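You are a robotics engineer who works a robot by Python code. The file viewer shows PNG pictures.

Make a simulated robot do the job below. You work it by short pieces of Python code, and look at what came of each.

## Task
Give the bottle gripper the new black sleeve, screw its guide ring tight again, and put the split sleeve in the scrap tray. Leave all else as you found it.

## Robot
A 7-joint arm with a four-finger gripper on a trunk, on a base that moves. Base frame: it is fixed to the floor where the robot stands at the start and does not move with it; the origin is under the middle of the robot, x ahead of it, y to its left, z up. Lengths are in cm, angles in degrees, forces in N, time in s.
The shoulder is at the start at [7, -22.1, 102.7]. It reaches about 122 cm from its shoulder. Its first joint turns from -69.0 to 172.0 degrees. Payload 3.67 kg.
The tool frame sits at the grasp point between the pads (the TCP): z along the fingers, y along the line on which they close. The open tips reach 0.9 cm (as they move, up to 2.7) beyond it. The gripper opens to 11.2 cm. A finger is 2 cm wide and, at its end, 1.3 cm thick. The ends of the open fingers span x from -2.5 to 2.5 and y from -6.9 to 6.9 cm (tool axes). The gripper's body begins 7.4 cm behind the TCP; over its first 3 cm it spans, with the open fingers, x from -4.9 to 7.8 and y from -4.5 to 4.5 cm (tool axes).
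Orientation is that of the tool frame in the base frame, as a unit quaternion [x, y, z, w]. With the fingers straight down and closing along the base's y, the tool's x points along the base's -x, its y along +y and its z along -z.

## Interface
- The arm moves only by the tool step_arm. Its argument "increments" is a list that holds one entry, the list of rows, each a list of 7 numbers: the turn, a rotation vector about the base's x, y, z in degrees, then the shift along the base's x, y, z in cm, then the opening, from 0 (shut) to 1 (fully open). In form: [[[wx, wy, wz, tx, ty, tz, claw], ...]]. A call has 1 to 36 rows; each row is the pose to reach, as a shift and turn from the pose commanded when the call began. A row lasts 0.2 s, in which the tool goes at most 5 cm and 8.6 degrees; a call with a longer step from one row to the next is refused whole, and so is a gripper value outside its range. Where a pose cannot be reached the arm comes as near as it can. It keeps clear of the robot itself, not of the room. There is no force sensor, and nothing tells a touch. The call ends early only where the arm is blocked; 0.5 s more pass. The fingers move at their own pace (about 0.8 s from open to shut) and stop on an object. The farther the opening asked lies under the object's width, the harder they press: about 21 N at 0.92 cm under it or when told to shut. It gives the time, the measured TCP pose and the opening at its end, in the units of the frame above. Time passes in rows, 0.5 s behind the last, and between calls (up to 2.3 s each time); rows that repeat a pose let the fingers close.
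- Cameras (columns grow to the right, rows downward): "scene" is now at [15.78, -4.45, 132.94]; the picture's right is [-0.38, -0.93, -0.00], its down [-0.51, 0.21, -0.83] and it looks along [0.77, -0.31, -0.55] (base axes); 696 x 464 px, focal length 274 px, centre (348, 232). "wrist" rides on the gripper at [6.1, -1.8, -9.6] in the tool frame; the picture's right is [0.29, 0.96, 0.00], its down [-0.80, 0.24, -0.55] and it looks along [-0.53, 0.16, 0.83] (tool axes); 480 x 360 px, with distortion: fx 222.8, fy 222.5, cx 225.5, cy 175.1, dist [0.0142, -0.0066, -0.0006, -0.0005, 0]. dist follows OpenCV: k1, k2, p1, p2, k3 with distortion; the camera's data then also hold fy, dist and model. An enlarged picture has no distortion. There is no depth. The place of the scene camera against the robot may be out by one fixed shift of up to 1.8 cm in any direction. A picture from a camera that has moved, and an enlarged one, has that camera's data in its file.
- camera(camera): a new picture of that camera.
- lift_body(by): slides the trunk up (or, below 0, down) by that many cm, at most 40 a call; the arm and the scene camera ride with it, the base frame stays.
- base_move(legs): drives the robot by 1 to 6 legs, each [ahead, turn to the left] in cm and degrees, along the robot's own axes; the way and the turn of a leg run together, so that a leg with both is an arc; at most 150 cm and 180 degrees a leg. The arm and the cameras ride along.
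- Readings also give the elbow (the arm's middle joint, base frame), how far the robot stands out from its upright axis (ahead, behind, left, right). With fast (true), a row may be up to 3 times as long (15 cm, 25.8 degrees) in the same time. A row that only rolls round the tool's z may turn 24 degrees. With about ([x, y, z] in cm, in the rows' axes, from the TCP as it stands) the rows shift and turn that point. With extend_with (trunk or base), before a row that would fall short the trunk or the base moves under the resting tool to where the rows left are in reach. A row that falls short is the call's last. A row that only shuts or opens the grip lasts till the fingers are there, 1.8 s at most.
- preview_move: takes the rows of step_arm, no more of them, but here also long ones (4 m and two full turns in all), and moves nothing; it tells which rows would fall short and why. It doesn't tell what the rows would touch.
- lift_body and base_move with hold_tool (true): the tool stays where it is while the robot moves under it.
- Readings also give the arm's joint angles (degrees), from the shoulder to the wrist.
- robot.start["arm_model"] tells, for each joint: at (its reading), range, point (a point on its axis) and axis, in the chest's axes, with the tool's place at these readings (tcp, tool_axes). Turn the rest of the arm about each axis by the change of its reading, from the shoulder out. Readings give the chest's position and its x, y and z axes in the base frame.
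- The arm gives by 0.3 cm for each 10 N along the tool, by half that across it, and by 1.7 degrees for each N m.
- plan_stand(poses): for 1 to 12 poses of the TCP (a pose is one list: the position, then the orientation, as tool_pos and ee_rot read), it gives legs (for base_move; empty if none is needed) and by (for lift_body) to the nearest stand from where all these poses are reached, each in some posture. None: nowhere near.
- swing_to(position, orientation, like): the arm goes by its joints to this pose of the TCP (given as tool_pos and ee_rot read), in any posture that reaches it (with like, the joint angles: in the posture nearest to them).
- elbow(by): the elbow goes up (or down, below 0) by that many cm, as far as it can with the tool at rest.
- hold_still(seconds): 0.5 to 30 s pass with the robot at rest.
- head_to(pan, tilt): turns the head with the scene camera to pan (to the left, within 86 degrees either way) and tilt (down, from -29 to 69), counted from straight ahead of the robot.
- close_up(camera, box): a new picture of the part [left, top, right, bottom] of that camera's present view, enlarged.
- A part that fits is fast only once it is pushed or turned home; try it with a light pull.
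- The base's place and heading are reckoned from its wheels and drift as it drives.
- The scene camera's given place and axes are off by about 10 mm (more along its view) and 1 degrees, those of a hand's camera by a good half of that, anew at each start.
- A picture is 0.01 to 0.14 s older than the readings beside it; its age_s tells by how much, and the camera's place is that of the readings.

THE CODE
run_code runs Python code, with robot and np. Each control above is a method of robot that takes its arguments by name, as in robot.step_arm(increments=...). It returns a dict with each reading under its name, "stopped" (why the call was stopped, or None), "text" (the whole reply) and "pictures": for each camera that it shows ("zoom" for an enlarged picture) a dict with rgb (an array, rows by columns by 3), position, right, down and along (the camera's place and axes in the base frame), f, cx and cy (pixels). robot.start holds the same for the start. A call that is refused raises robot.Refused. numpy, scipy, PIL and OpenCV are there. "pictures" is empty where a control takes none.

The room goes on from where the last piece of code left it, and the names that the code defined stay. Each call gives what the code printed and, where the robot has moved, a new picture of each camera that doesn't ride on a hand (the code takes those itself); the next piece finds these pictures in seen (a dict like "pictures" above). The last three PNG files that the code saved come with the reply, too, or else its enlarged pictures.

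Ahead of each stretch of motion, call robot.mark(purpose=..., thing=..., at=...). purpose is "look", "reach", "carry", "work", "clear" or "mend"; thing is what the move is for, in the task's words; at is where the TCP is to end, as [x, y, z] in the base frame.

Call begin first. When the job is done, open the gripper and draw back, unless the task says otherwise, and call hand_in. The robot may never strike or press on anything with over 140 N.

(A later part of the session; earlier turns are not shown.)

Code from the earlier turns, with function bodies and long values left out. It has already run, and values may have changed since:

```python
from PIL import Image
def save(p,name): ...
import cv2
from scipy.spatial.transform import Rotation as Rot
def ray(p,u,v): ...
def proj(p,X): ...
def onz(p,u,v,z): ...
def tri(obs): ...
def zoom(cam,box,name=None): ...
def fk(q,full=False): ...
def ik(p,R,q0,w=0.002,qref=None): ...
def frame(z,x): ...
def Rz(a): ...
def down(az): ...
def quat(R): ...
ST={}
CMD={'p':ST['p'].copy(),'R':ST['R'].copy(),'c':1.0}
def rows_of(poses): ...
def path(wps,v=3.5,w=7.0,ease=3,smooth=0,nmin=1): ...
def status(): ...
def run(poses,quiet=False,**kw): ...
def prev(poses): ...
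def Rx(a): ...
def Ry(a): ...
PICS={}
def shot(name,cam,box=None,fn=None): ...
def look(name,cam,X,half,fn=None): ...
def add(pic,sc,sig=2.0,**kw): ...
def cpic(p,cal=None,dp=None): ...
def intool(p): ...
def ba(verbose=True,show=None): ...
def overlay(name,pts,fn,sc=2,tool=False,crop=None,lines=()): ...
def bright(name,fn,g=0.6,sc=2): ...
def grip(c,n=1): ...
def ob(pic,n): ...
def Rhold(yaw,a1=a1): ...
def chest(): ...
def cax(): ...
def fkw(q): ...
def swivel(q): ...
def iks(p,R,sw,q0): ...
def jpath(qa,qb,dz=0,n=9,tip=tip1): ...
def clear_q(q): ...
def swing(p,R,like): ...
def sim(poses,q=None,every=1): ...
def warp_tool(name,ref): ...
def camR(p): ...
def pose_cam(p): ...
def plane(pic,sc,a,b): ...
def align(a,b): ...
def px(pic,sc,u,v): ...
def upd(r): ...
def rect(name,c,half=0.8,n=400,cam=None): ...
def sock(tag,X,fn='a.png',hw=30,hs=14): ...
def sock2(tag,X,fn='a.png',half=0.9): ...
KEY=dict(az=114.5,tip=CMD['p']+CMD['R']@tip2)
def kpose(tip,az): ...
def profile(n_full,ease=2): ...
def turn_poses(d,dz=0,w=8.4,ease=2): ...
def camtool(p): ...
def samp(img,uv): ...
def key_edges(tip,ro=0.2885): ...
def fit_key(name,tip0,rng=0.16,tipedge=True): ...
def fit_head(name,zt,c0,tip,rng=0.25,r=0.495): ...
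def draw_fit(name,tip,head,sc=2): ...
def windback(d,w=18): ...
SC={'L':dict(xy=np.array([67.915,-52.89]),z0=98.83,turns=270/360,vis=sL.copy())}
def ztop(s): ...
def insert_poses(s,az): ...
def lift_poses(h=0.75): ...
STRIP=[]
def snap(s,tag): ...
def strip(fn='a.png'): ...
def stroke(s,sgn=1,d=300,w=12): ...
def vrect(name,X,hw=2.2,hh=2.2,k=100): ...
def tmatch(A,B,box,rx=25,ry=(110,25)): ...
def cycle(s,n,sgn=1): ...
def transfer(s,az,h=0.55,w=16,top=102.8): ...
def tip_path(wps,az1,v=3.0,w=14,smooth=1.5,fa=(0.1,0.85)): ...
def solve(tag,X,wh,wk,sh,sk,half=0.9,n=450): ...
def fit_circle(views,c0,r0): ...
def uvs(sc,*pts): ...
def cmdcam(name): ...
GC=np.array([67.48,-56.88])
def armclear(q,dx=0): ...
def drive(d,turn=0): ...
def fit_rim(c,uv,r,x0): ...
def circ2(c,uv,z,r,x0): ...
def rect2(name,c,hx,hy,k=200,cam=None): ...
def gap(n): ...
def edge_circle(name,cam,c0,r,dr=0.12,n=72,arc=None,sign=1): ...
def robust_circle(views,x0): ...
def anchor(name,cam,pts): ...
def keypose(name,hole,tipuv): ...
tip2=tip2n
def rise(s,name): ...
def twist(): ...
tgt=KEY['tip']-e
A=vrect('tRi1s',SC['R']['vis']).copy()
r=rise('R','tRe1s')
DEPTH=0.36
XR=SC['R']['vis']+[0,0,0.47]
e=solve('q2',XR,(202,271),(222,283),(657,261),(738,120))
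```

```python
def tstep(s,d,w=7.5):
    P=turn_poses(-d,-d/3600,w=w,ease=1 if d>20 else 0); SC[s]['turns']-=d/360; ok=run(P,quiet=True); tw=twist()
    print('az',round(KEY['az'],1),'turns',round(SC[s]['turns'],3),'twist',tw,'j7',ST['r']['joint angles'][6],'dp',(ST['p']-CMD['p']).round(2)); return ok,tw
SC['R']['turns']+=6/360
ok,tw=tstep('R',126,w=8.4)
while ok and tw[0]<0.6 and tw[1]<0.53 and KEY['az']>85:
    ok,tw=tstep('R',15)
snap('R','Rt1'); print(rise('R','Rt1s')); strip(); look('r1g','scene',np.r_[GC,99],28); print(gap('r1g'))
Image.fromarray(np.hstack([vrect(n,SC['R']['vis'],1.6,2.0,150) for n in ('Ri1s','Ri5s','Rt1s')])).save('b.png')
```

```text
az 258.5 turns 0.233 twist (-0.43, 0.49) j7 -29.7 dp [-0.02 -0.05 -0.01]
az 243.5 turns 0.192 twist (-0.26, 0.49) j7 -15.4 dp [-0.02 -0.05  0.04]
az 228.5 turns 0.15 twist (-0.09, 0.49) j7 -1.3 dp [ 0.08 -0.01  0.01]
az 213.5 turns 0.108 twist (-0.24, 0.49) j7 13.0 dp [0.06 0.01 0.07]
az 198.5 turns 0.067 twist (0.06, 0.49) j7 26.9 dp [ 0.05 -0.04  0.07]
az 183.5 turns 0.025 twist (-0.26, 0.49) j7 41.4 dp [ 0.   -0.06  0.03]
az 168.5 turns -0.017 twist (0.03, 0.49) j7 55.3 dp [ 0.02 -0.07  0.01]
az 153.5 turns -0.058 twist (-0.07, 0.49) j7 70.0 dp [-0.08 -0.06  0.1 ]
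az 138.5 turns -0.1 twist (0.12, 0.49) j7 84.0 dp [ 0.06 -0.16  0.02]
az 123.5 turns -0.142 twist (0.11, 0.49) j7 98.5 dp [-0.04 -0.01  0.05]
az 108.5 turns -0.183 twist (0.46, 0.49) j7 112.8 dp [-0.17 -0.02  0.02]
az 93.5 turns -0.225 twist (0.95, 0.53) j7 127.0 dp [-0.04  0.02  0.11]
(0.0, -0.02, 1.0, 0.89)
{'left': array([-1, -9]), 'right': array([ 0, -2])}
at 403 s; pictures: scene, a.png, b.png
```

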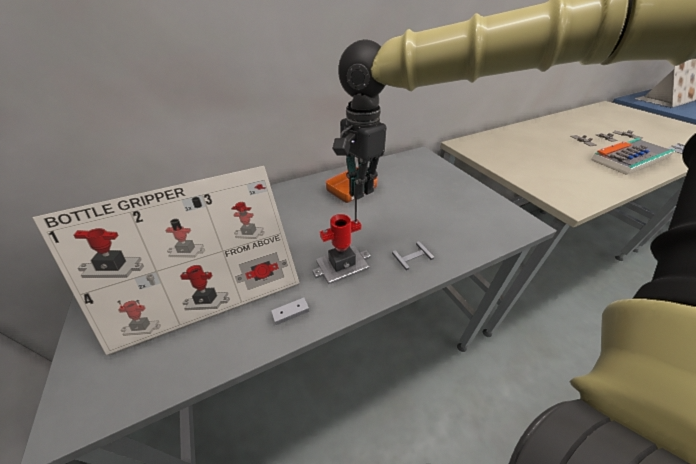

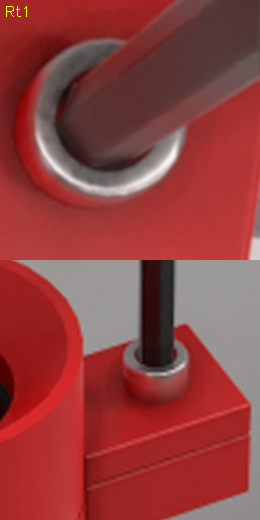

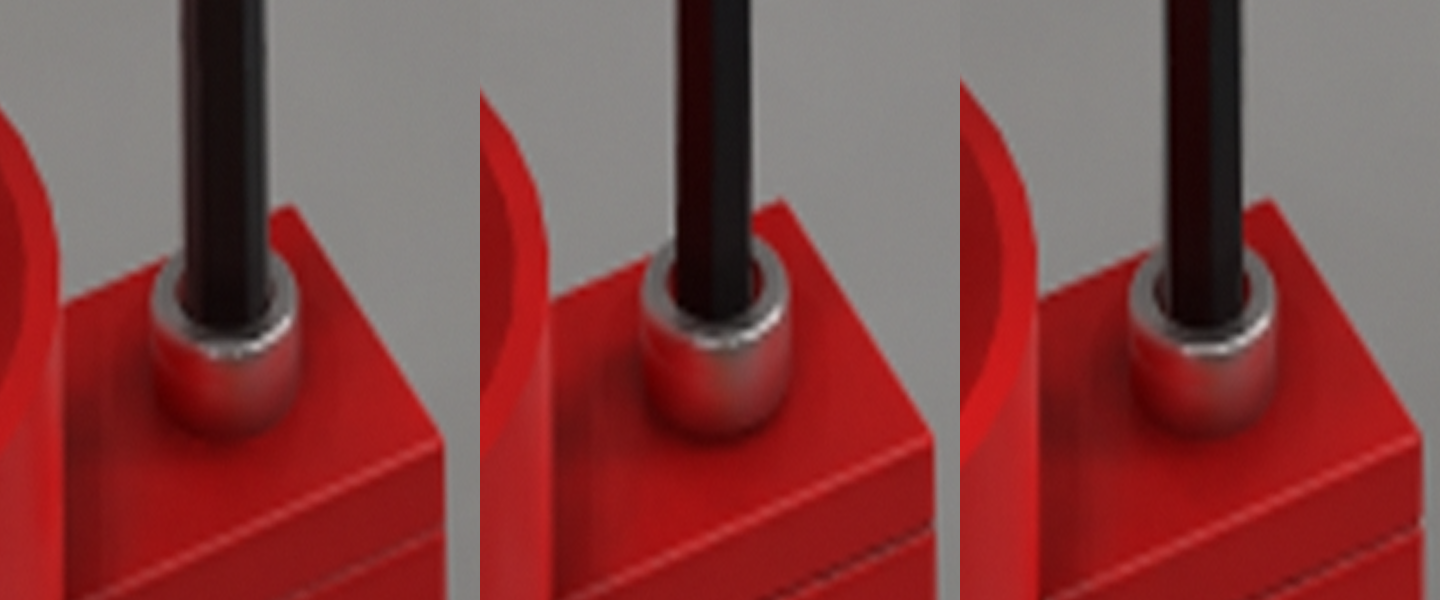

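```python
robot.mark(purpose='work',thing='right screw of the guide ring',at=list(map(float,CMD['p'])))
tstep('R',8)
sock2('fin1',np.r_[SC['R']['xy'],98.85])
```

```text
az 85.5 turns -0.247 twist (0.92, 0.53) j7 134.8 dp [-0.07 -0.03 -0.03]
at 403 s; pictures: scene, a.png
```

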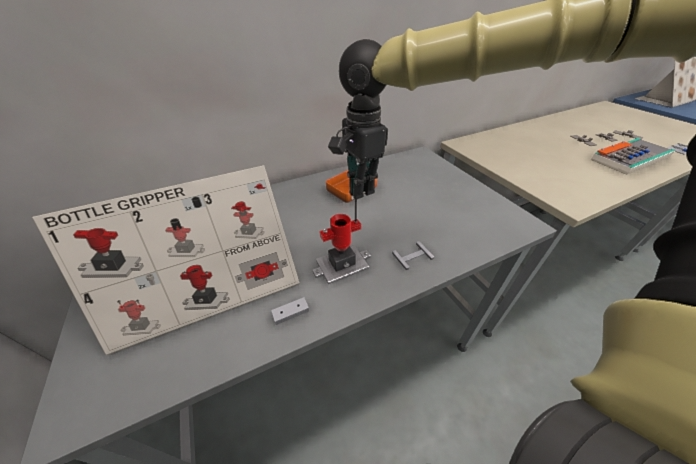

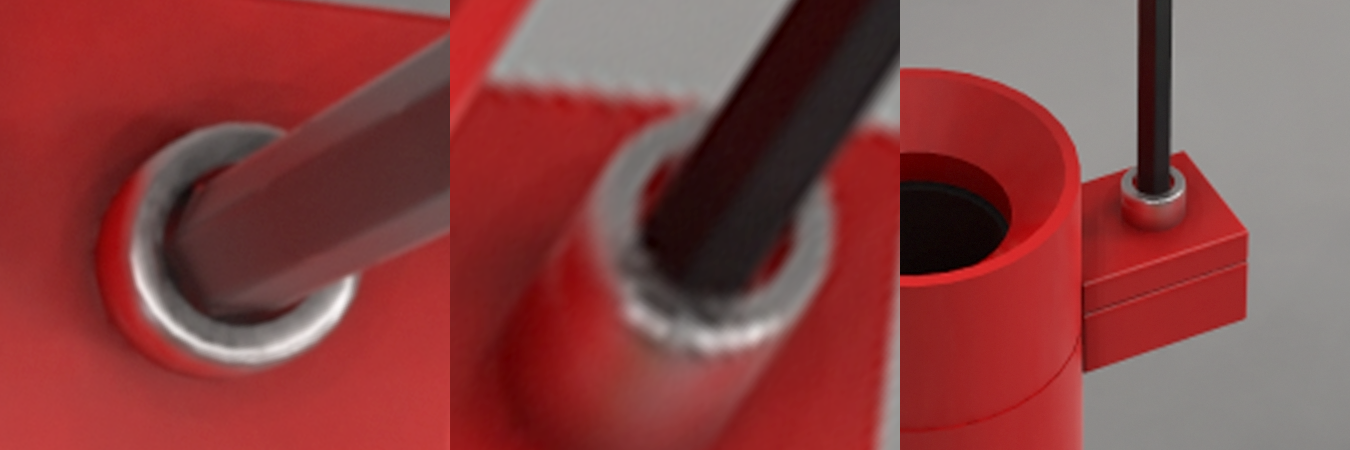

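```python
print(list(PICS.keys())[-40:])
shot('fw1','wrist',None,'a.png') if False else None
p=robot.camera(camera='wrist')['pictures']['wrist']
Image.fromarray(cv2.resize((255*(p['rgb']/255)**0.6).astype(np.uint8),None,fx=2,fy=2,interpolation=cv2.INTER_CUBIC)).save('a.png')
```

```text
['m2s', 'n1w', 'n1g', 'n2L', 'n2R', 'o1w', 'o1s', 'tLi1w', 'tLi1s', 'o2w', 'o2s', 'tLe1w', 'tLe1s', 'o3w', 'o3s', 'Li2w', 'Li2s', 'Lh3w', 'Lh3s', 'Li3w', 'Li3s', 'Le5w', 'Le5s', 'p1g', 'Le6w', 'Le6s', 'p2g', 'q1w', 'q1s', 'tRi1w', 'tRi1s', 'tRe1w', 'tRe1s', 'q2w', 'q2s', 'Rt1w', 'Rt1s', 'r1g', 'fin1w', 'fin1s']
at 403 s; pictures: a.png
```

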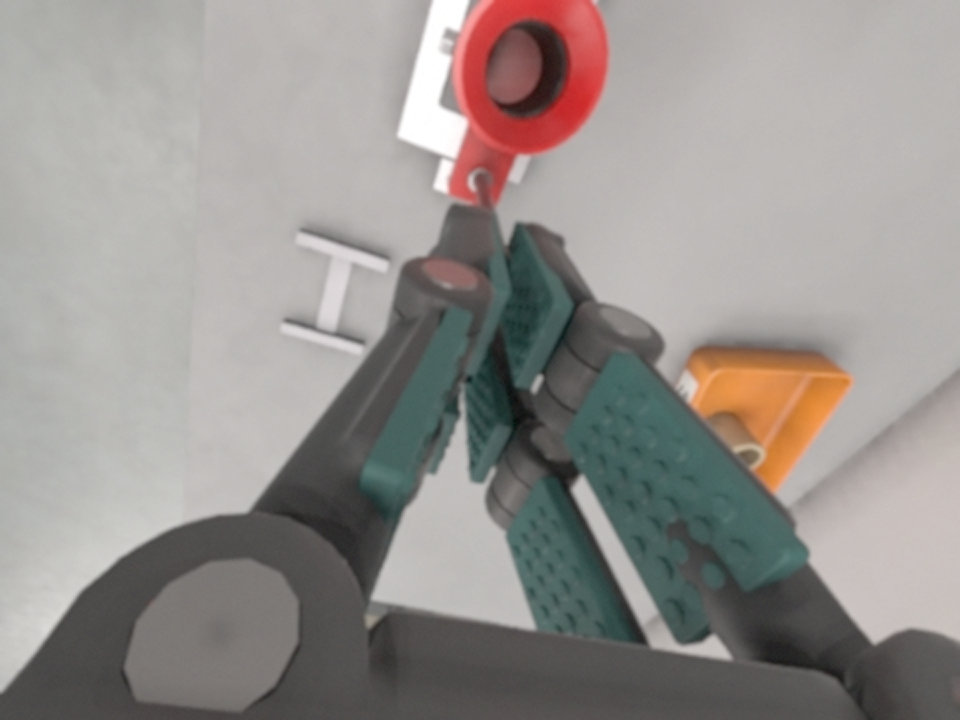

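```python
X0=np.r_[SC['R']['xy'],98.85]
ims=[rect(n,X0,0.8,450) for n in ['tRi1w','Rt1w','fin1w']]
ims2=[PICS[n]['rgb'][7:457,120:570] for n in ['tRi1s','Rt1s','fin1s']]
Image.fromarray((255*(np.vstack([np.hstack(ims),np.hstack(ims2)])/255)**0.7).astype(np.uint8)).save('a.png')
for n in ['tRi1w','Rt1w','fin1w']:
    p=PICS[n]; print(n,p['t'],p['open'],np.degrees(np.arctan2(p['cR'][1,1],p['cR'][0,1])),np.degrees(Rot.from_matrix(p['tR']@p['cR'].T).as_rotvec()).round(2))
print(rise('R','Rt1s'),rise('R','fin1s'))
for n,p in PICS.items():
    if p.get('cam')=='wrist' and 'cR' in p and 100<p['t']<260: print(n,round(p['t']),p['open'],round(np.degrees(np.arctan2(p['cR'][1,1],p['cR'][0,1])),1),np.degrees(Rot.from_matrix(p['tR']@p['cR'].T).as_rotvec()).round(2))
```

```text
tRi1w 339.1 0.49 -65.50000000000001 [ 0.02  0.06 -0.27]
Rt1w 402.7 0.53 3.499999999999995 [-0.2  -0.11  0.95]
fin1w 403.4 0.53 -4.5000000000000036 [-0.11 -0.01  0.92]
(0.0, -0.02, 1.0, 0.89) (0.0, -0.01, 1.0, 0.89)
Lh5w 104 0.53 -5.5 [0.11 0.03 0.05]
Li5w 105 0.53 -5.5 [0.22 0.02 0.14]
Lh6w 116 0.53 -5.5 [ 0.19 -0.08  0.09]
Li6w 117 0.53 -5.5 [ 0.26 -0.07  0.3 ]
Le7w 124 0.53 -65.5 [ 0.12  0.21 -0.1 ]
Tw 129 0.53 -35.5 [-0.05  0.11  0.  ]
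Ri1w 130 0.53 -35.5 [0.23 0.01 0.14]
Rh2w 144 0.53 -5.5 [ 0.24 -0.04 -0.04]
Uw 144 0.53 -5.5 [ 0.24 -0.04 -0.04]
Re6w 189 0.53 -65.5 [-0.06  0.29 -0.23]
Vw 189 0.53 -65.5 [-0.06  0.29 -0.23]
Ww 194 0.53 105.7 [0.08 0.05 0.19]
Xw 196 0.53 105.7 [0.12 0.03 0.11]
Yw 201 6.88 173.4 [0.19 0.07 0.12]
Zw0 204 4.71 174.1 [-0.08 -0.11 -0.21]
Zw1 205 4.71 174.1 [ 0.04 -0.12 -0.24]
a1w 209 4.71 174.1 [-0.04  0.   -0.2 ]
b1w 215 5.18 174.1 [-0.19 -0.12  0.33]
d1w 223 3.31 170.0 [-0.07 -0.04  0.26]
e1w 231 5.12 174.1 [ 0.2   0.14 -0.07]
e1z 231 5.12 174.1 [ 0.2   0.14 -0.07]
f1w 234 4.9 174.1 [ 0.03  0.07 -0.1 ]
g0w 236 3.32 174.1 [ 0.14  0.05 -0.05]
h0w 243 3.32 174.1 [ 0.11  0.15 -0.12]
h1w 245 3.32 174.1 [ 0.17  0.06 -0.12]
h2w 248 3.32 174.1 [ 0.09  0.07 -0.09]
i1w 252 6.49 174.1 [-0.11  0.29 -0.08]
j1w 259 4.81 174.1 [ 0.16  0.45 -0.15]
at 403 s; pictures: a.png
```

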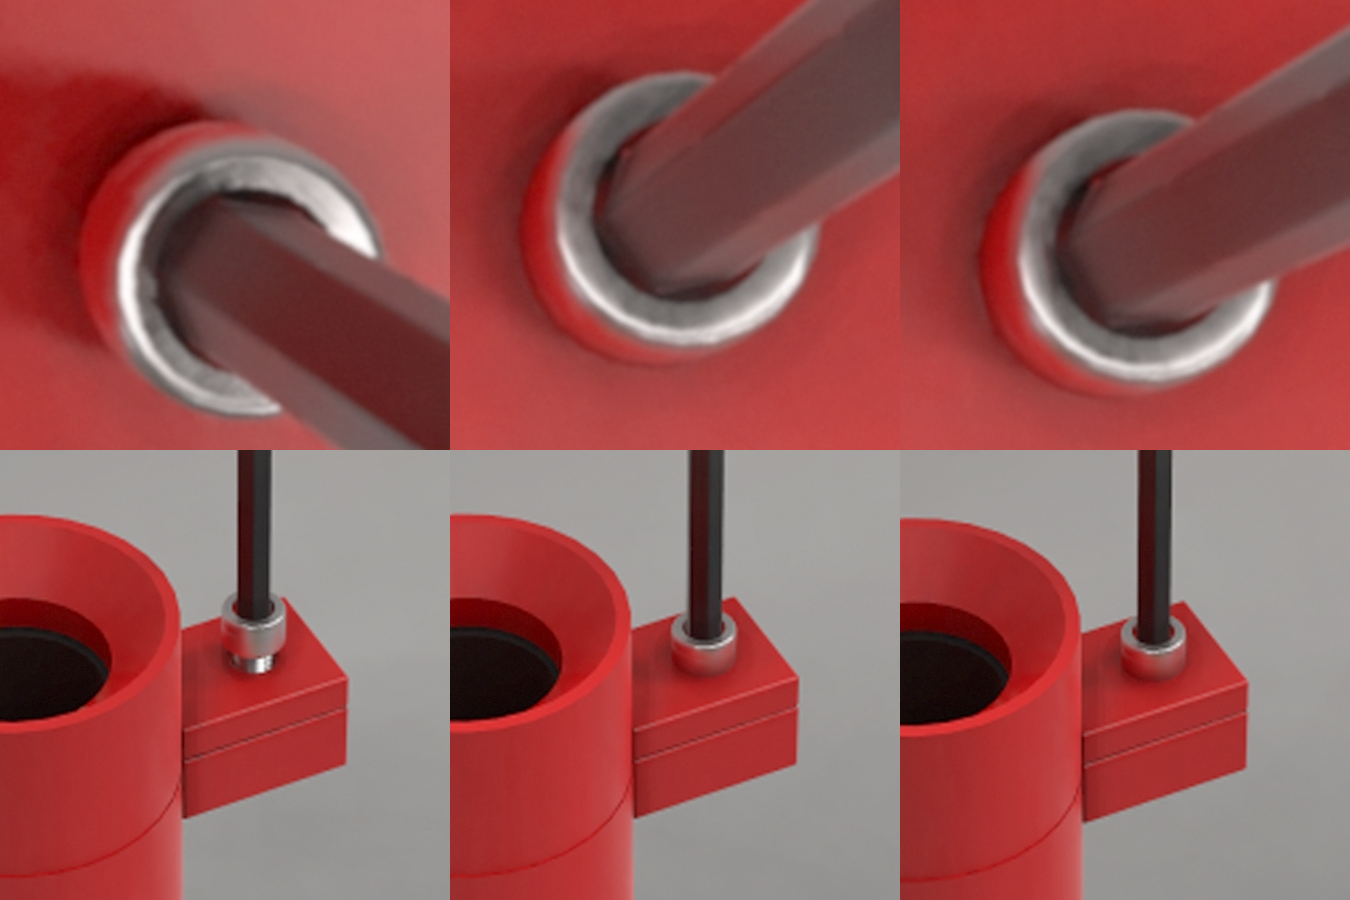

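```python
tstep('R',12)
sock2('fin2',np.r_[SC['R']['xy'],98.85])
```

```text
az 73.5 turns -0.281 twist (0.52, 0.7) j7 146.9 dp [-0.09 -0.08  0.18]
at 404 s; pictures: scene, a.png
```

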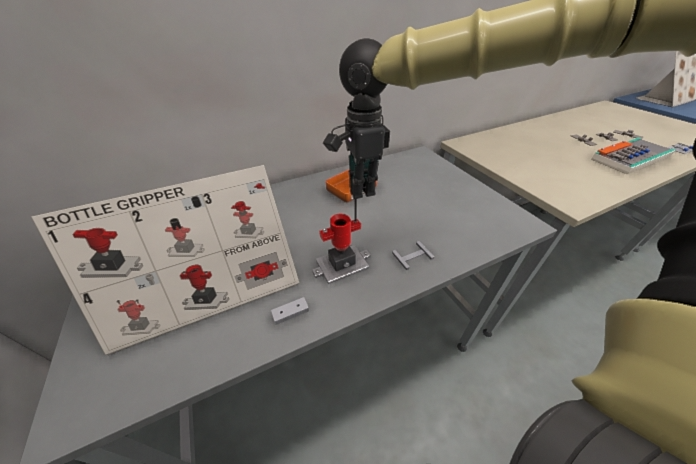

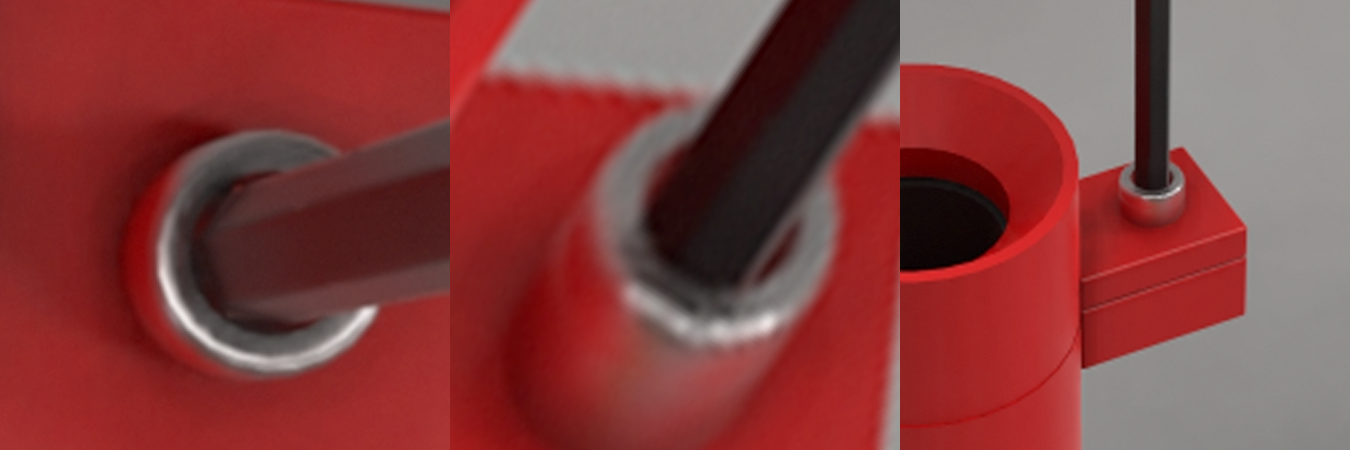

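```python
tgt=kpose(np.r_[SC['L']['xy'],ztop('L')+0.6],384.5)[0]
robot.mark(purpose='carry',thing='hex key to the left screw of the guide ring',at=list(map(float,tgt)))
P=turn_poses(12,0,w=7,ease=0)+lift_poses(0.75)
P+=transfer('L',384.5,h=0.6)
print(len(P)); run(P,fast=True)
XL=np.r_[SC['L']['xy'],ztop('L')]
sock2('Lh7',XL); look('Rfin','scene',SC['R']['vis']+[0,0,0.0],12,'b.png')
```

```text
26
t 410.0 stop None p [ 66.332 -53.725 109.985] dp [-0.19 -0.18  0.04] dR [-0.2  -0.04 -0.15] open 0.5 q [118.9, 56.0, 77.3, 121.3, -70.6, -91.9, -146.9] el [37.96, -92.24, 129.4] chest 114.8
at 410 s; pictures: scene, a.png, b.png
```

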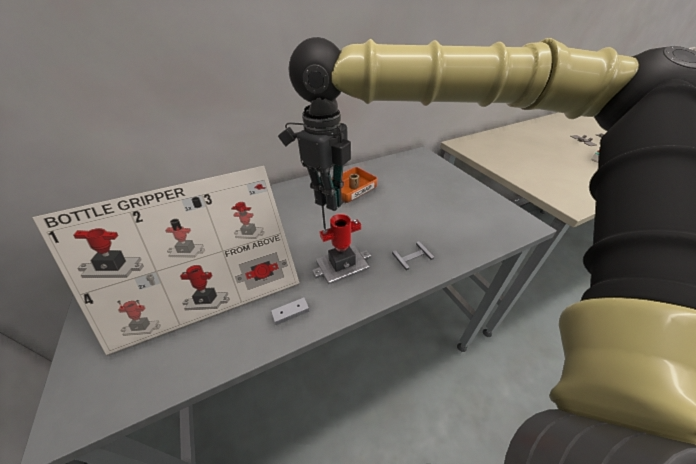

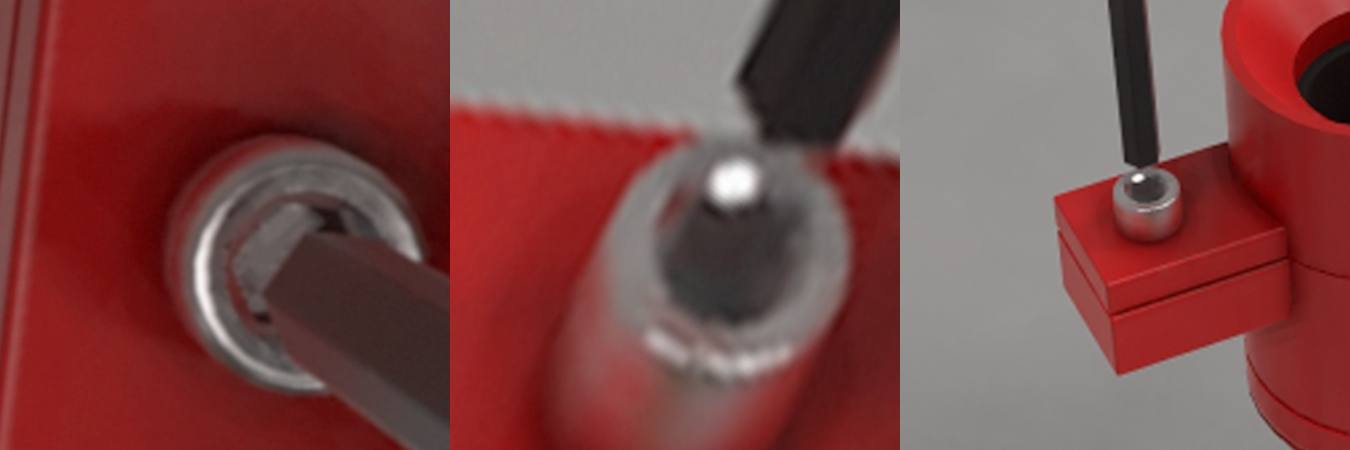

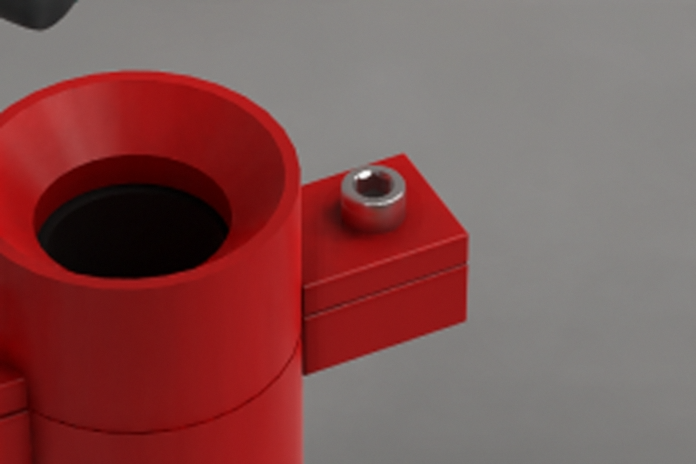

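```python
def toolview(n,half=0.9,N=450):
    # rectify a wrist picture about the nominal key tip, in the hand's own axes
    p=PICS[n]; c=cpic(p) if False else p
    return None
A=[]
for n in ['Lh3','Lh7']:
    p=PICS[n+'w']; tip=p['cp']+p['cR']@tip2; print(n,tip,np.degrees(np.arctan2(p['cR'][1,1],p['cR'][0,1])),p['open'])
    a=rect(n+'w',tip,0.9,450).copy(); b=rect(n+'s',tip,0.9,450).copy()
    for im in (a,b): cv2.circle(im,(225,225),69,(0,255,0),1); cv2.drawMarker(im,(225,225),(0,255,0),0,12)
    A.append(np.hstack([a,b,PICS[n+'s']['rgb'][7:457,120:570]]))
Image.fromarray((255*(np.vstack(A)/255)**0.7).astype(np.uint8)).save('a.png')
```

```text
Lh3 [ 68.031 -52.812  99.528] -65.50000000000001 0.49
Lh7 [ 68.031 -52.812  99.561] -65.50000000000001 0.5
at 410 s; pictures: a.png
```

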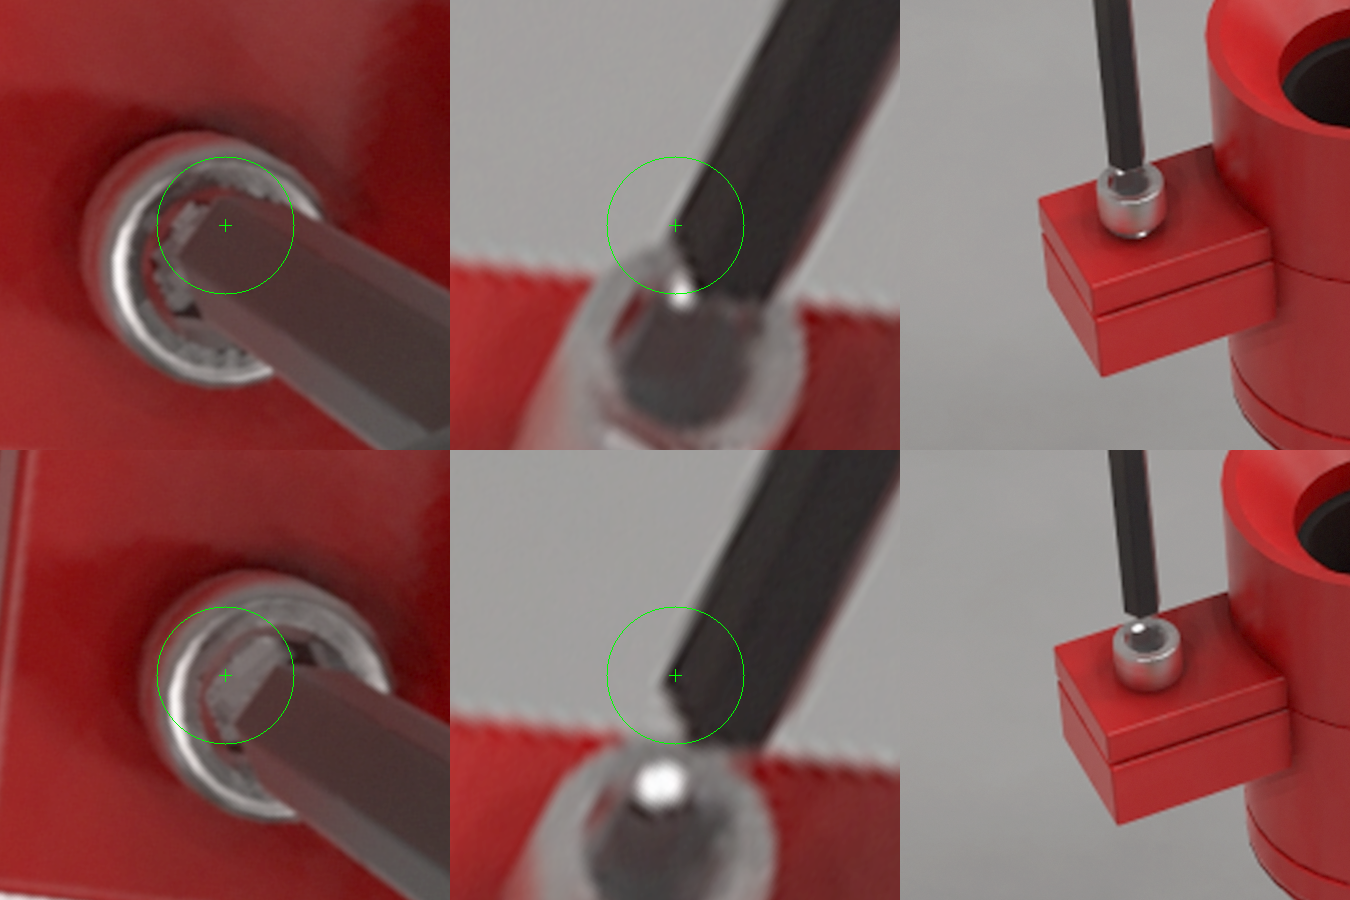

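```python
SC['L']['xy']=SC['L']['xy']+[0.02,0]
robot.mark(purpose='work',thing='left screw of the guide ring',at=list(map(float,kpose(np.r_[SC['L']['xy'],ztop('L')-DEPTH],384.5)[0])))
run(insert_poses('L',384.5))
sock2('Li7',XL); print(rise('L','Li7s'),twist())
```

```text
t 411.0 stop None p [ 66.455 -53.508 109.395] dp [-0.08  0.04  0.41] dR [-0.25 -0.24 -0.37] open 0.5 q [118.6, 56.0, 76.9, 121.6, -71.3, -91.3, -146.5] el [37.55, -91.93, 129.72] chest 114.81
(0.09, 0.02, 0.99, 0.88) (-0.37, 0.5)
at 411 s; pictures: scene, a.png
```

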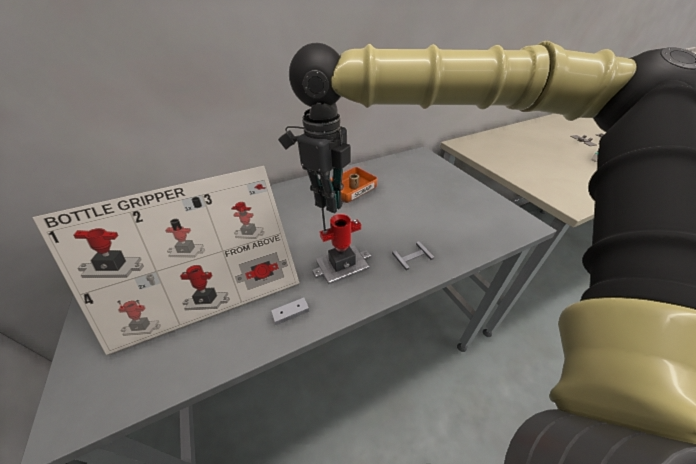

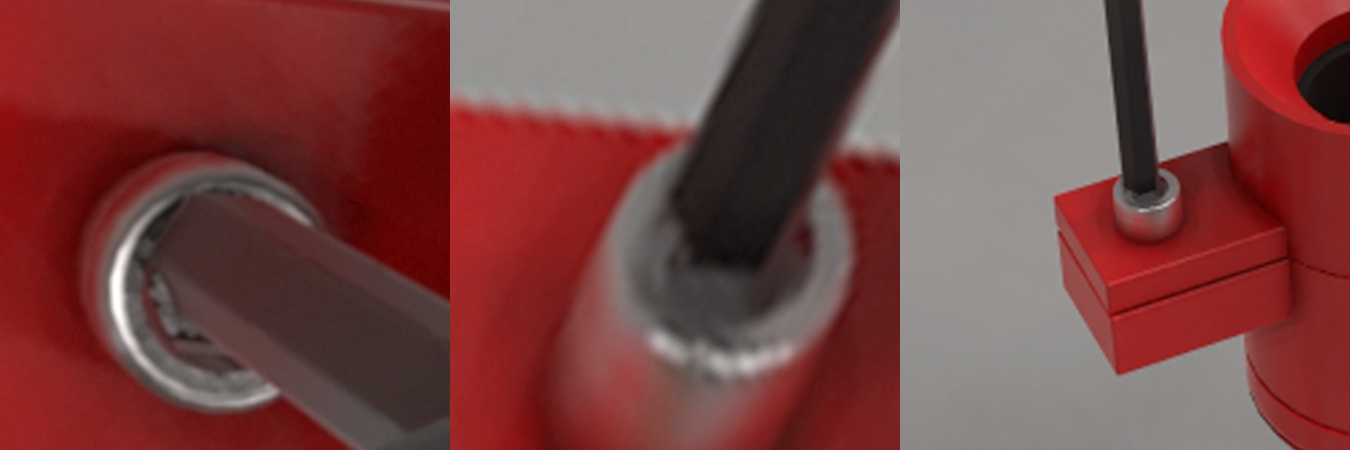

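```python
SC['L']['xy']=SC['L']['xy']+[-0.11,-0.06]
robot.mark(purpose='mend',thing='hex key into the left screw',at=list(map(float,kpose(np.r_[SC['L']['xy'],ztop('L')-DEPTH],384.5)[0])))
t0=KEY['tip'].copy(); t1=np.r_[SC['L']['xy'],ztop('L')+0.15]
P=[kpose(t0+[0,0,0.35],384.5),kpose(t1,384.5),kpose(t1,384.5)]
KEY['tip']=t1
P+=insert_poses('L',384.5)
run(P)
sock2('Li8',XL); print(rise('L','Li8s'),twist())
```

```text
t 412.9 stop None p [ 66.435 -53.537 108.972] dp [ 0.01  0.07 -0.01] dR [-0.16 -0.02 -0.27] open 0.5 q [118.6, 56.1, 76.5, 121.7, -71.2, -91.1, -146.6] el [37.36, -92.24, 129.7] chest 114.8
(0.08, 0.01, 0.99, 0.89) (-0.27, 0.5)
at 413 s; pictures: scene, a.png
```

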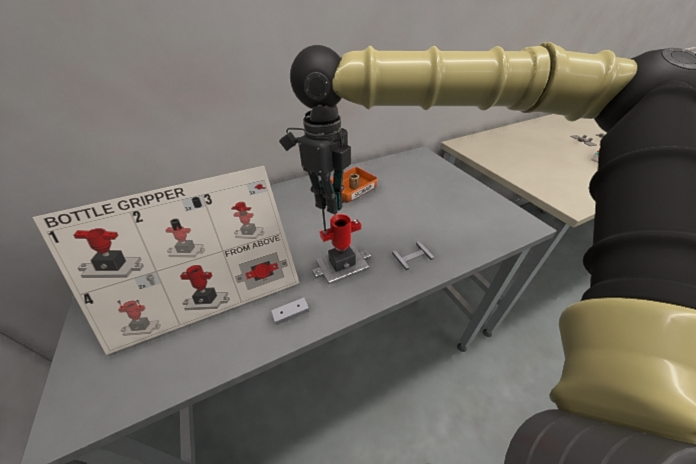

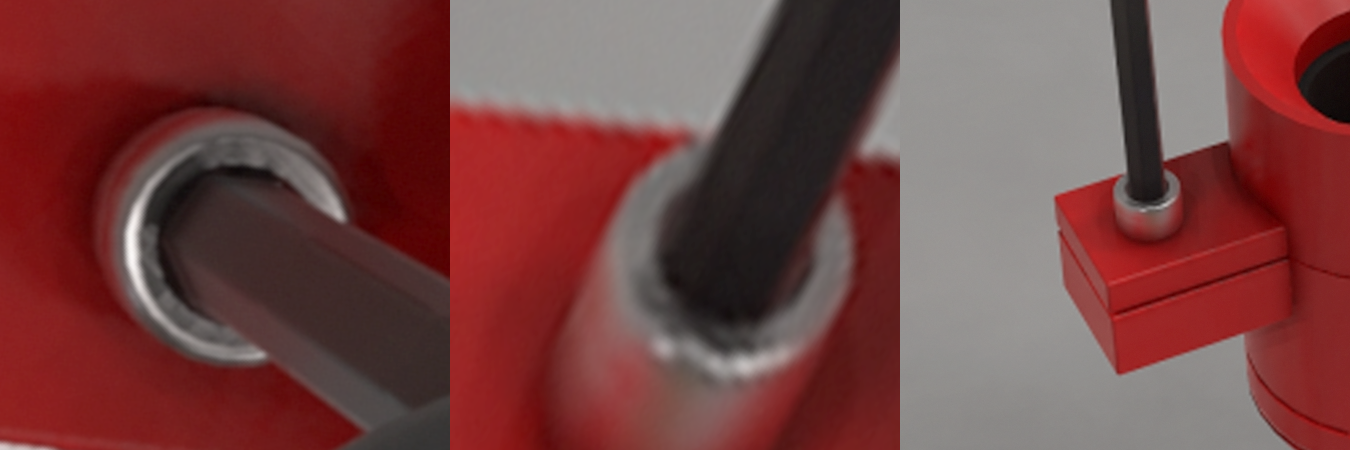

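```python
robot.mark(purpose='work',thing='left screw of the guide ring',at=list(map(float,kpose(KEY['tip'],384.5-210)[0])))
tstep('L',210,w=8.4)
sock2('Lt1',XL); print(rise('L','Lt1s'))
look('s1g','scene',np.r_[GC,99],28); print(gap('s1g'))
```

```text
az 174.5 turns -0.017 twist (0.06, 0.5) j7 56.7 dp [-0.09 -0.16  0.1 ]
(0.04, 0.03, 0.98, 0.83)
{'left': array([-1, -8]), 'right': array([ 0, -2])}
at 418 s; pictures: scene, a.png
```

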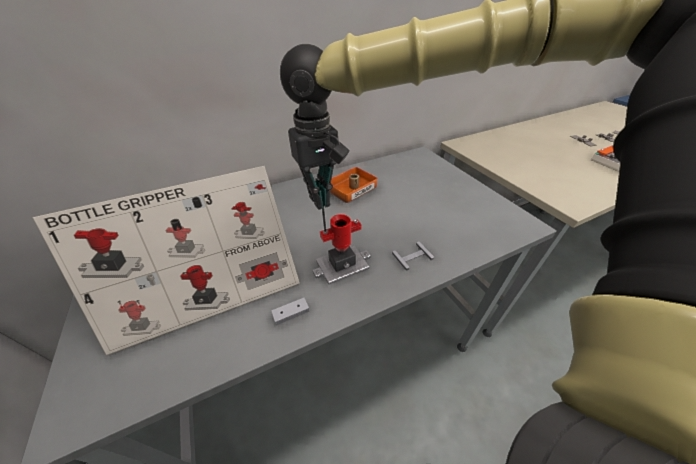

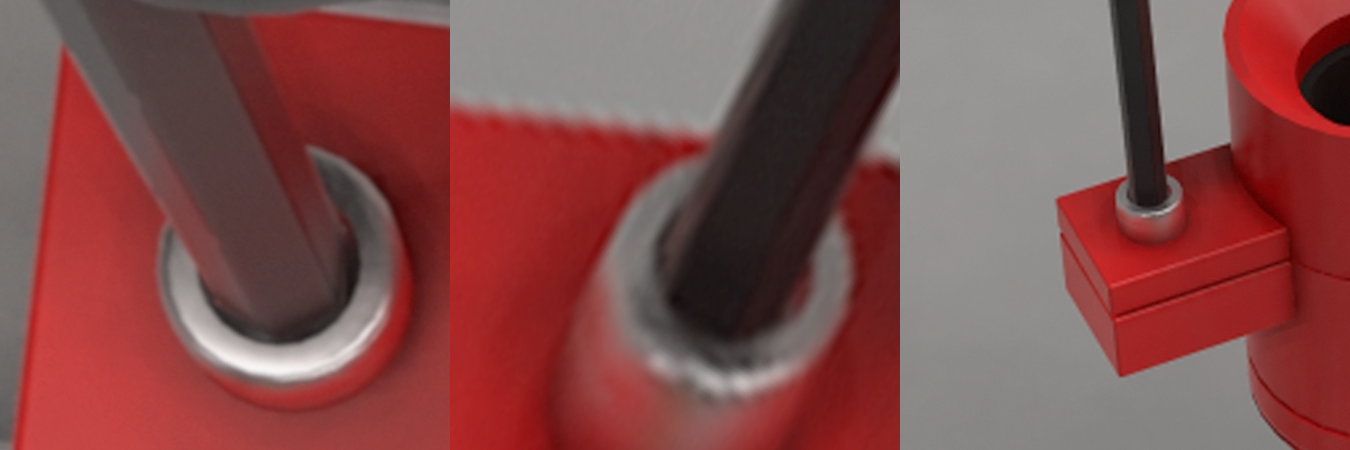

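```python
robot.mark(purpose='work',thing='left screw of the guide ring',at=list(map(float,kpose(KEY['tip'],80)[0])))
ok,tw=tstep('L',60,w=8.4)
while ok and tw[1]<0.6 and KEY['az']>70:
    ok,tw=tstep('L',20 if tw[0]<0.6 and tw[1]<0.52 and KEY['az']>85 else 12)
sock2('Lt2',XL); print(rise('L','Lt2s'))
look('s2g','scene',np.r_[GC,99],28,'b.png'); print(gap('s2g'))
```

```text
az 114.5 turns -0.183 twist (0.51, 0.5) j7 113.3 dp [-0.05 -0.04  0.09]
az 94.5 turns -0.239 twist (0.48, 0.53) j7 132.1 dp [-0.09  0.02  0.1 ]
az 82.5 turns -0.272 twist (0.74, 0.59) j7 143.4 dp [-0.02 -0.05  0.11]
az 70.5 turns -0.306 twist (0.98, 0.75) j7 154.6 dp [0.   0.05 0.18]
(0.02, 0.02, 0.99, 0.82)
{'left': array([-2, -7]), 'right': array([ 0, -2])}
at 423 s; pictures: scene, a.png, b.png
```

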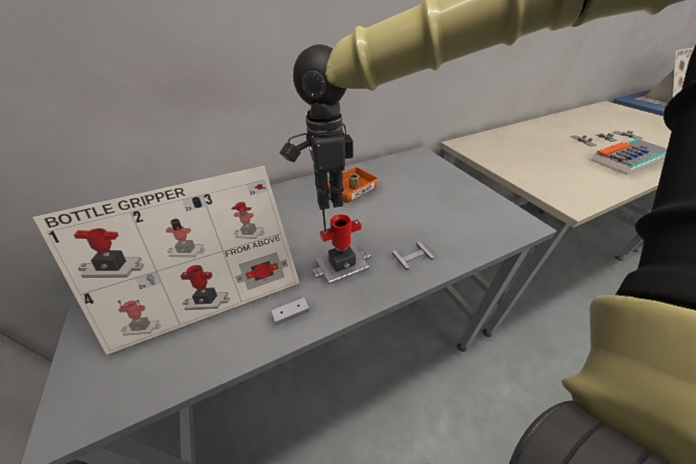

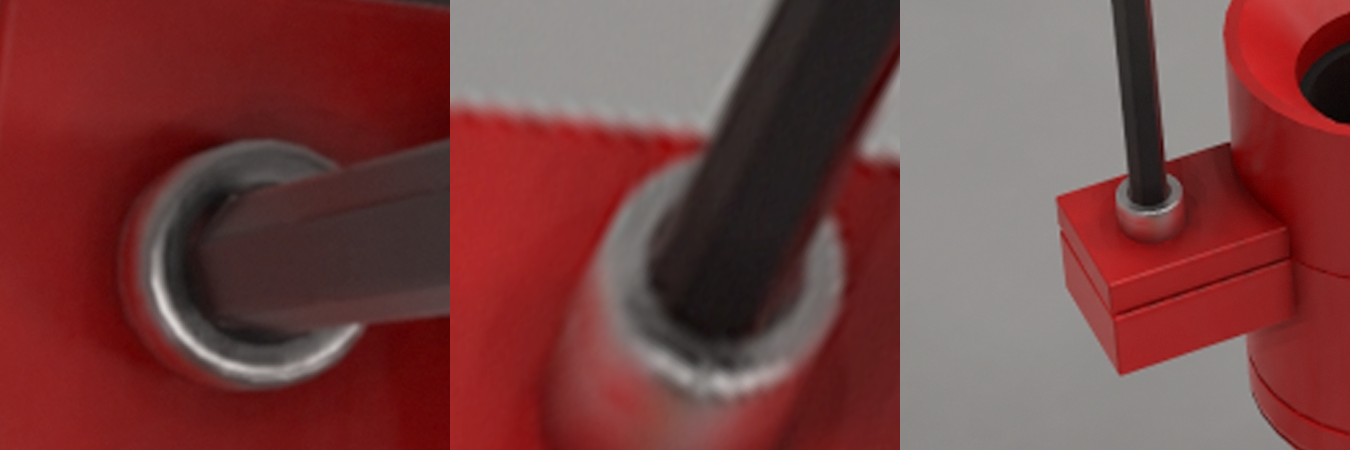

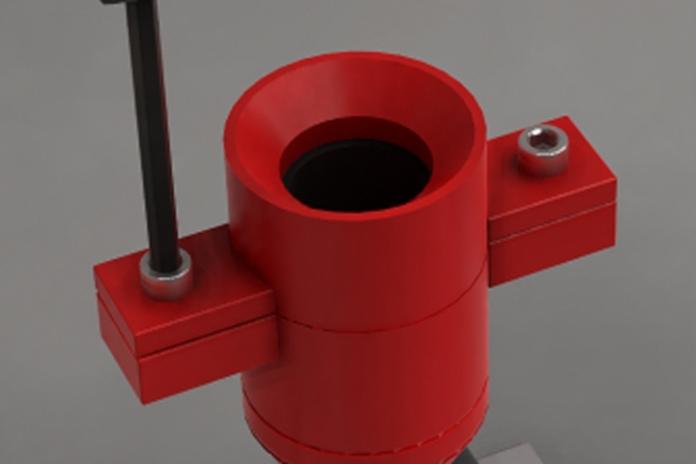

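```python
for n,p in PICS.items():
    if p.get('cam')=='wrist' and 'cR' in p and (40<p['t']<192 or p['t']>280):
        print(n,round(p['t'],1),p['open'],'az',round((np.degrees(np.arctan2(p['cR'][1,1],p['cR'][0,1]))+90)%360,1),'z',round(p['cp'][2],3),'y',round((p['cp']+p['cR']@tip2)[1],1),'tw',np.degrees(Rot.from_matrix(p['tR']@p['cR'].T).as_rotvec()).round(2)[2])
```

```text
Lw 41.1 2.27 az 195.4 z 100.059 y -41.3 tw 0.01
Mw 44.2 0.53 az 195.7 z 94.968 y -41.2 tw -0.12
Nw 48.5 0.53 az 114.0 z 113.24 y -52.8 tw 0.1
Nf 48.5 0.53 az 114.0 z 113.24 y -52.8 tw 0.1
NwR 48.5 0.53 az 114.0 z 113.24 y -52.8 tw 0.1
Ow 50.1 0.53 az 114.5 z 109.59 y -52.8 tw 0.03
Pw 51.6 0.53 az 114.5 z 108.89 y -52.8 tw 0.06
Pk 51.6 0.53 az 114.5 z 108.89 y -52.8 tw 0.06
Qw 54.4 0.53 az 164.5 z 108.9 y -52.9 tw 0.02
Qk 54.4 0.53 az 164.5 z 108.9 y -52.9 tw 0.02
Rw 60.9 0.53 az 24.5 z 108.96 y -52.8 tw 0.14
Rk 60.9 0.53 az 24.5 z 108.96 y -52.8 tw 0.14
R2w 62.1 0.53 az 24.5 z 109.76 y -52.8 tw 0.27
R2k 62.1 0.53 az 24.5 z 109.76 y -52.8 tw 0.27
Sw 66.3 0.53 az 84.5 z 109.76 y -52.8 tw 0.04
in2w 67.5 0.53 az 84.5 z 108.955 y -52.8 tw 0.22
hov3w 78.9 0.53 az 84.5 z 109.788 y -52.8 tw -0.16
in3w 80.1 0.53 az 84.5 z 109.038 y -52.8 tw 0.04
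Lh4w 323.8 0.49 az 24.5 z 109.824 y -52.8 tw -0.06
Li4w 325.1 0.49 az 24.5 z 109.074 y -52.8 tw -0.21
Lh5w 103.7 0.53 az 84.5 z 109.955 y -52.8 tw 0.05
Li5w 104.8 0.53 az 84.5 z 109.205 y -52.8 tw 0.14
Lh6w 116.0 0.53 az 84.5 z 110.038 y -52.8 tw 0.09
Li6w 117.2 0.53 az 84.5 z 109.288 y -52.8 tw 0.3
Le7w 124.1 0.53 az 24.5 z 110.122 y -52.8 tw -0.1
Tw 129.0 0.53 az 54.5 z 109.76 y -60.7 tw 0.0
Ri1w 130.2 0.53 az 54.5 z 108.89 y -60.8 tw 0.14
Rh2w 143.6 0.53 az 84.5 z 109.731 y -60.8 tw -0.04
Uw 143.6 0.53 az 84.5 z 109.731 y -60.8 tw -0.04
Ri2w 353.2 0.49 az 24.5 z 109.24 y -60.8 tw 0.11
Rh3w 364.4 0.49 az 24.5 z 109.907 y -60.8 tw -0.23
Ri3w 365.7 0.49 az 24.5 z 109.157 y -60.8 tw -0.34
Rh4w 377.0 0.49 az 24.5 z 109.824 y -60.8 tw -0.09
Ri4w 378.1 0.49 az 24.5 z 109.074 y -60.8 tw -0.35
Rh5w 389.2 0.49 az 24.5 z 109.74 y -60.8 tw -0.23
Ri5w 390.6 0.49 az 24.5 z 108.99 y -60.8 tw 0.01
Re6w 189.2 0.53 az 24.5 z 110.065 y -60.8 tw -0.23
Vw 189.2 0.53 az 24.5 z 110.065 y -60.8 tw -0.23
o1w 284.5 0.49 az 24.5 z 110.6 y -52.9 tw -0.26
tLi1w 286.2 0.49 az 24.5 z 109.244 y -52.8 tw -0.22
o2w 286.2 0.49 az 24.5 z 109.244 y -52.8 tw -0.22
tLe1w 293.8 0.49 az 78.5 z 109.161 y -52.8 tw -0.39
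o3w 299.3 0.49 az 24.5 z 110.011 y -52.8 tw -0.08
Li2w 300.4 0.49 az 24.5 z 109.241 y -52.8 tw -0.27
Lh3w 311.6 0.49 az 24.5 z 109.908 y -52.8 tw -0.08
Li3w 312.6 0.49 az 24.5 z 109.158 y -52.8 tw -0.24
Le5w 330.1 0.49 az 138.5 z 109.007 y -52.8 tw 0.04
Le6w 332.6 0.49 az 78.5 z 108.99 y -52.8 tw 0.18
q1w 337.9 0.49 az 24.5 z 110.234 y -60.8 tw -0.16
tRi1w 339.1 0.49 az 24.5 z 109.294 y -60.8 tw -0.27
tRe1w 346.5 0.49 az 78.5 z 109.211 y -60.8 tw 0.01
q2w 351.8 0.49 az 24.5 z 110.061 y -60.8 tw -0.34
Rt1w 402.7 0.53 az 93.5 z 108.909 y -60.8 tw 0.95
fin1w 403.4 0.53 az 85.5 z 108.907 y -60.8 tw 0.92
fin2w 404.3 0.7 az 73.5 z 108.904 y -60.8 tw 0.52
Lh7w 410.0 0.5 az 24.5 z 109.941 y -52.8 tw -0.15
Li7w 411.0 0.5 az 24.5 z 108.981 y -52.8 tw -0.37
Li8w 412.9 0.5 az 24.5 z 108.981 y -52.9 tw -0.27
Lt1w 418.5 0.5 az 174.5 z 108.923 y -52.9 tw 0.06
Lt2w 423.0 0.75 az 70.5 z 108.894 y -52.9 tw 0.98
at 423 s; pictures: none, as the robot has not moved
```

```python
robot.mark(purpose='work',thing='left screw of the guide ring',at=list(map(float,kpose(KEY['tip'],60.5)[0])))
print(robot.start['arm_model'][-1] if isinstance(robot.start['arm_model'],list) else {k:(v if k!='joints' else v[-1]) for k,v in robot.start['arm_model'].items()})
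tstep('L',10)
sock2('Lt3',XL)
ims=[rect(n,XL+[-0.05,-0.15,-0.1],0.65,600) for n in ['Lt2w','Lt3w']]
Image.fromarray((255*(np.hstack(ims)/255)**0.6).astype(np.uint8)).save('b.png')
```

```text
{'at': [169.6, -3.1, -53.55, 113.41, 11.48, -63.26, -58.12], 'range': [[-66.0, 170.0], [-23.0, 147.0], [-147.0, 147.0], [2.0, 144.0], [-164.0, 164.0], [-115.0, 115.0], [-172.0, 172.0]], 'point': [[6.99, -13.57, 0.01], [6.99, -22.11, 0.02], [9.8, -21.26, 15.34], [18.53, -22.21, 50.85], [27.24, -34.85, 47.16], [42.64, -59.61, 32.5], [42.65, -59.61, 27.0]], 'axis': [[0.0, -1.0, 0.0004], [0.9836, -0.0001, -0.1805], [0.1802, 0.0545, 0.9821], [0.7853, 0.5932, -0.177], [0.4719, -0.7587, -0.4491], [-0.8494, -0.5278, -0.0008], [0.0011, -0.0003, -1.0]], 'slides': [False, False, False, False, False, False, False], 'tcp': [42.67, -59.62, 10.35], 'tool_axes': [[-1.0, 0.0004, -0.0011], [0.0004, 1.0, -0.0003], [0.0011, -0.0003, -1.0]]}
az 60.5 turns -0.333 twist (0.78, 1.14) j7 164.4 dp [-0.02  0.02  0.15]
at 424 s; pictures: scene, a.png, b.png
```

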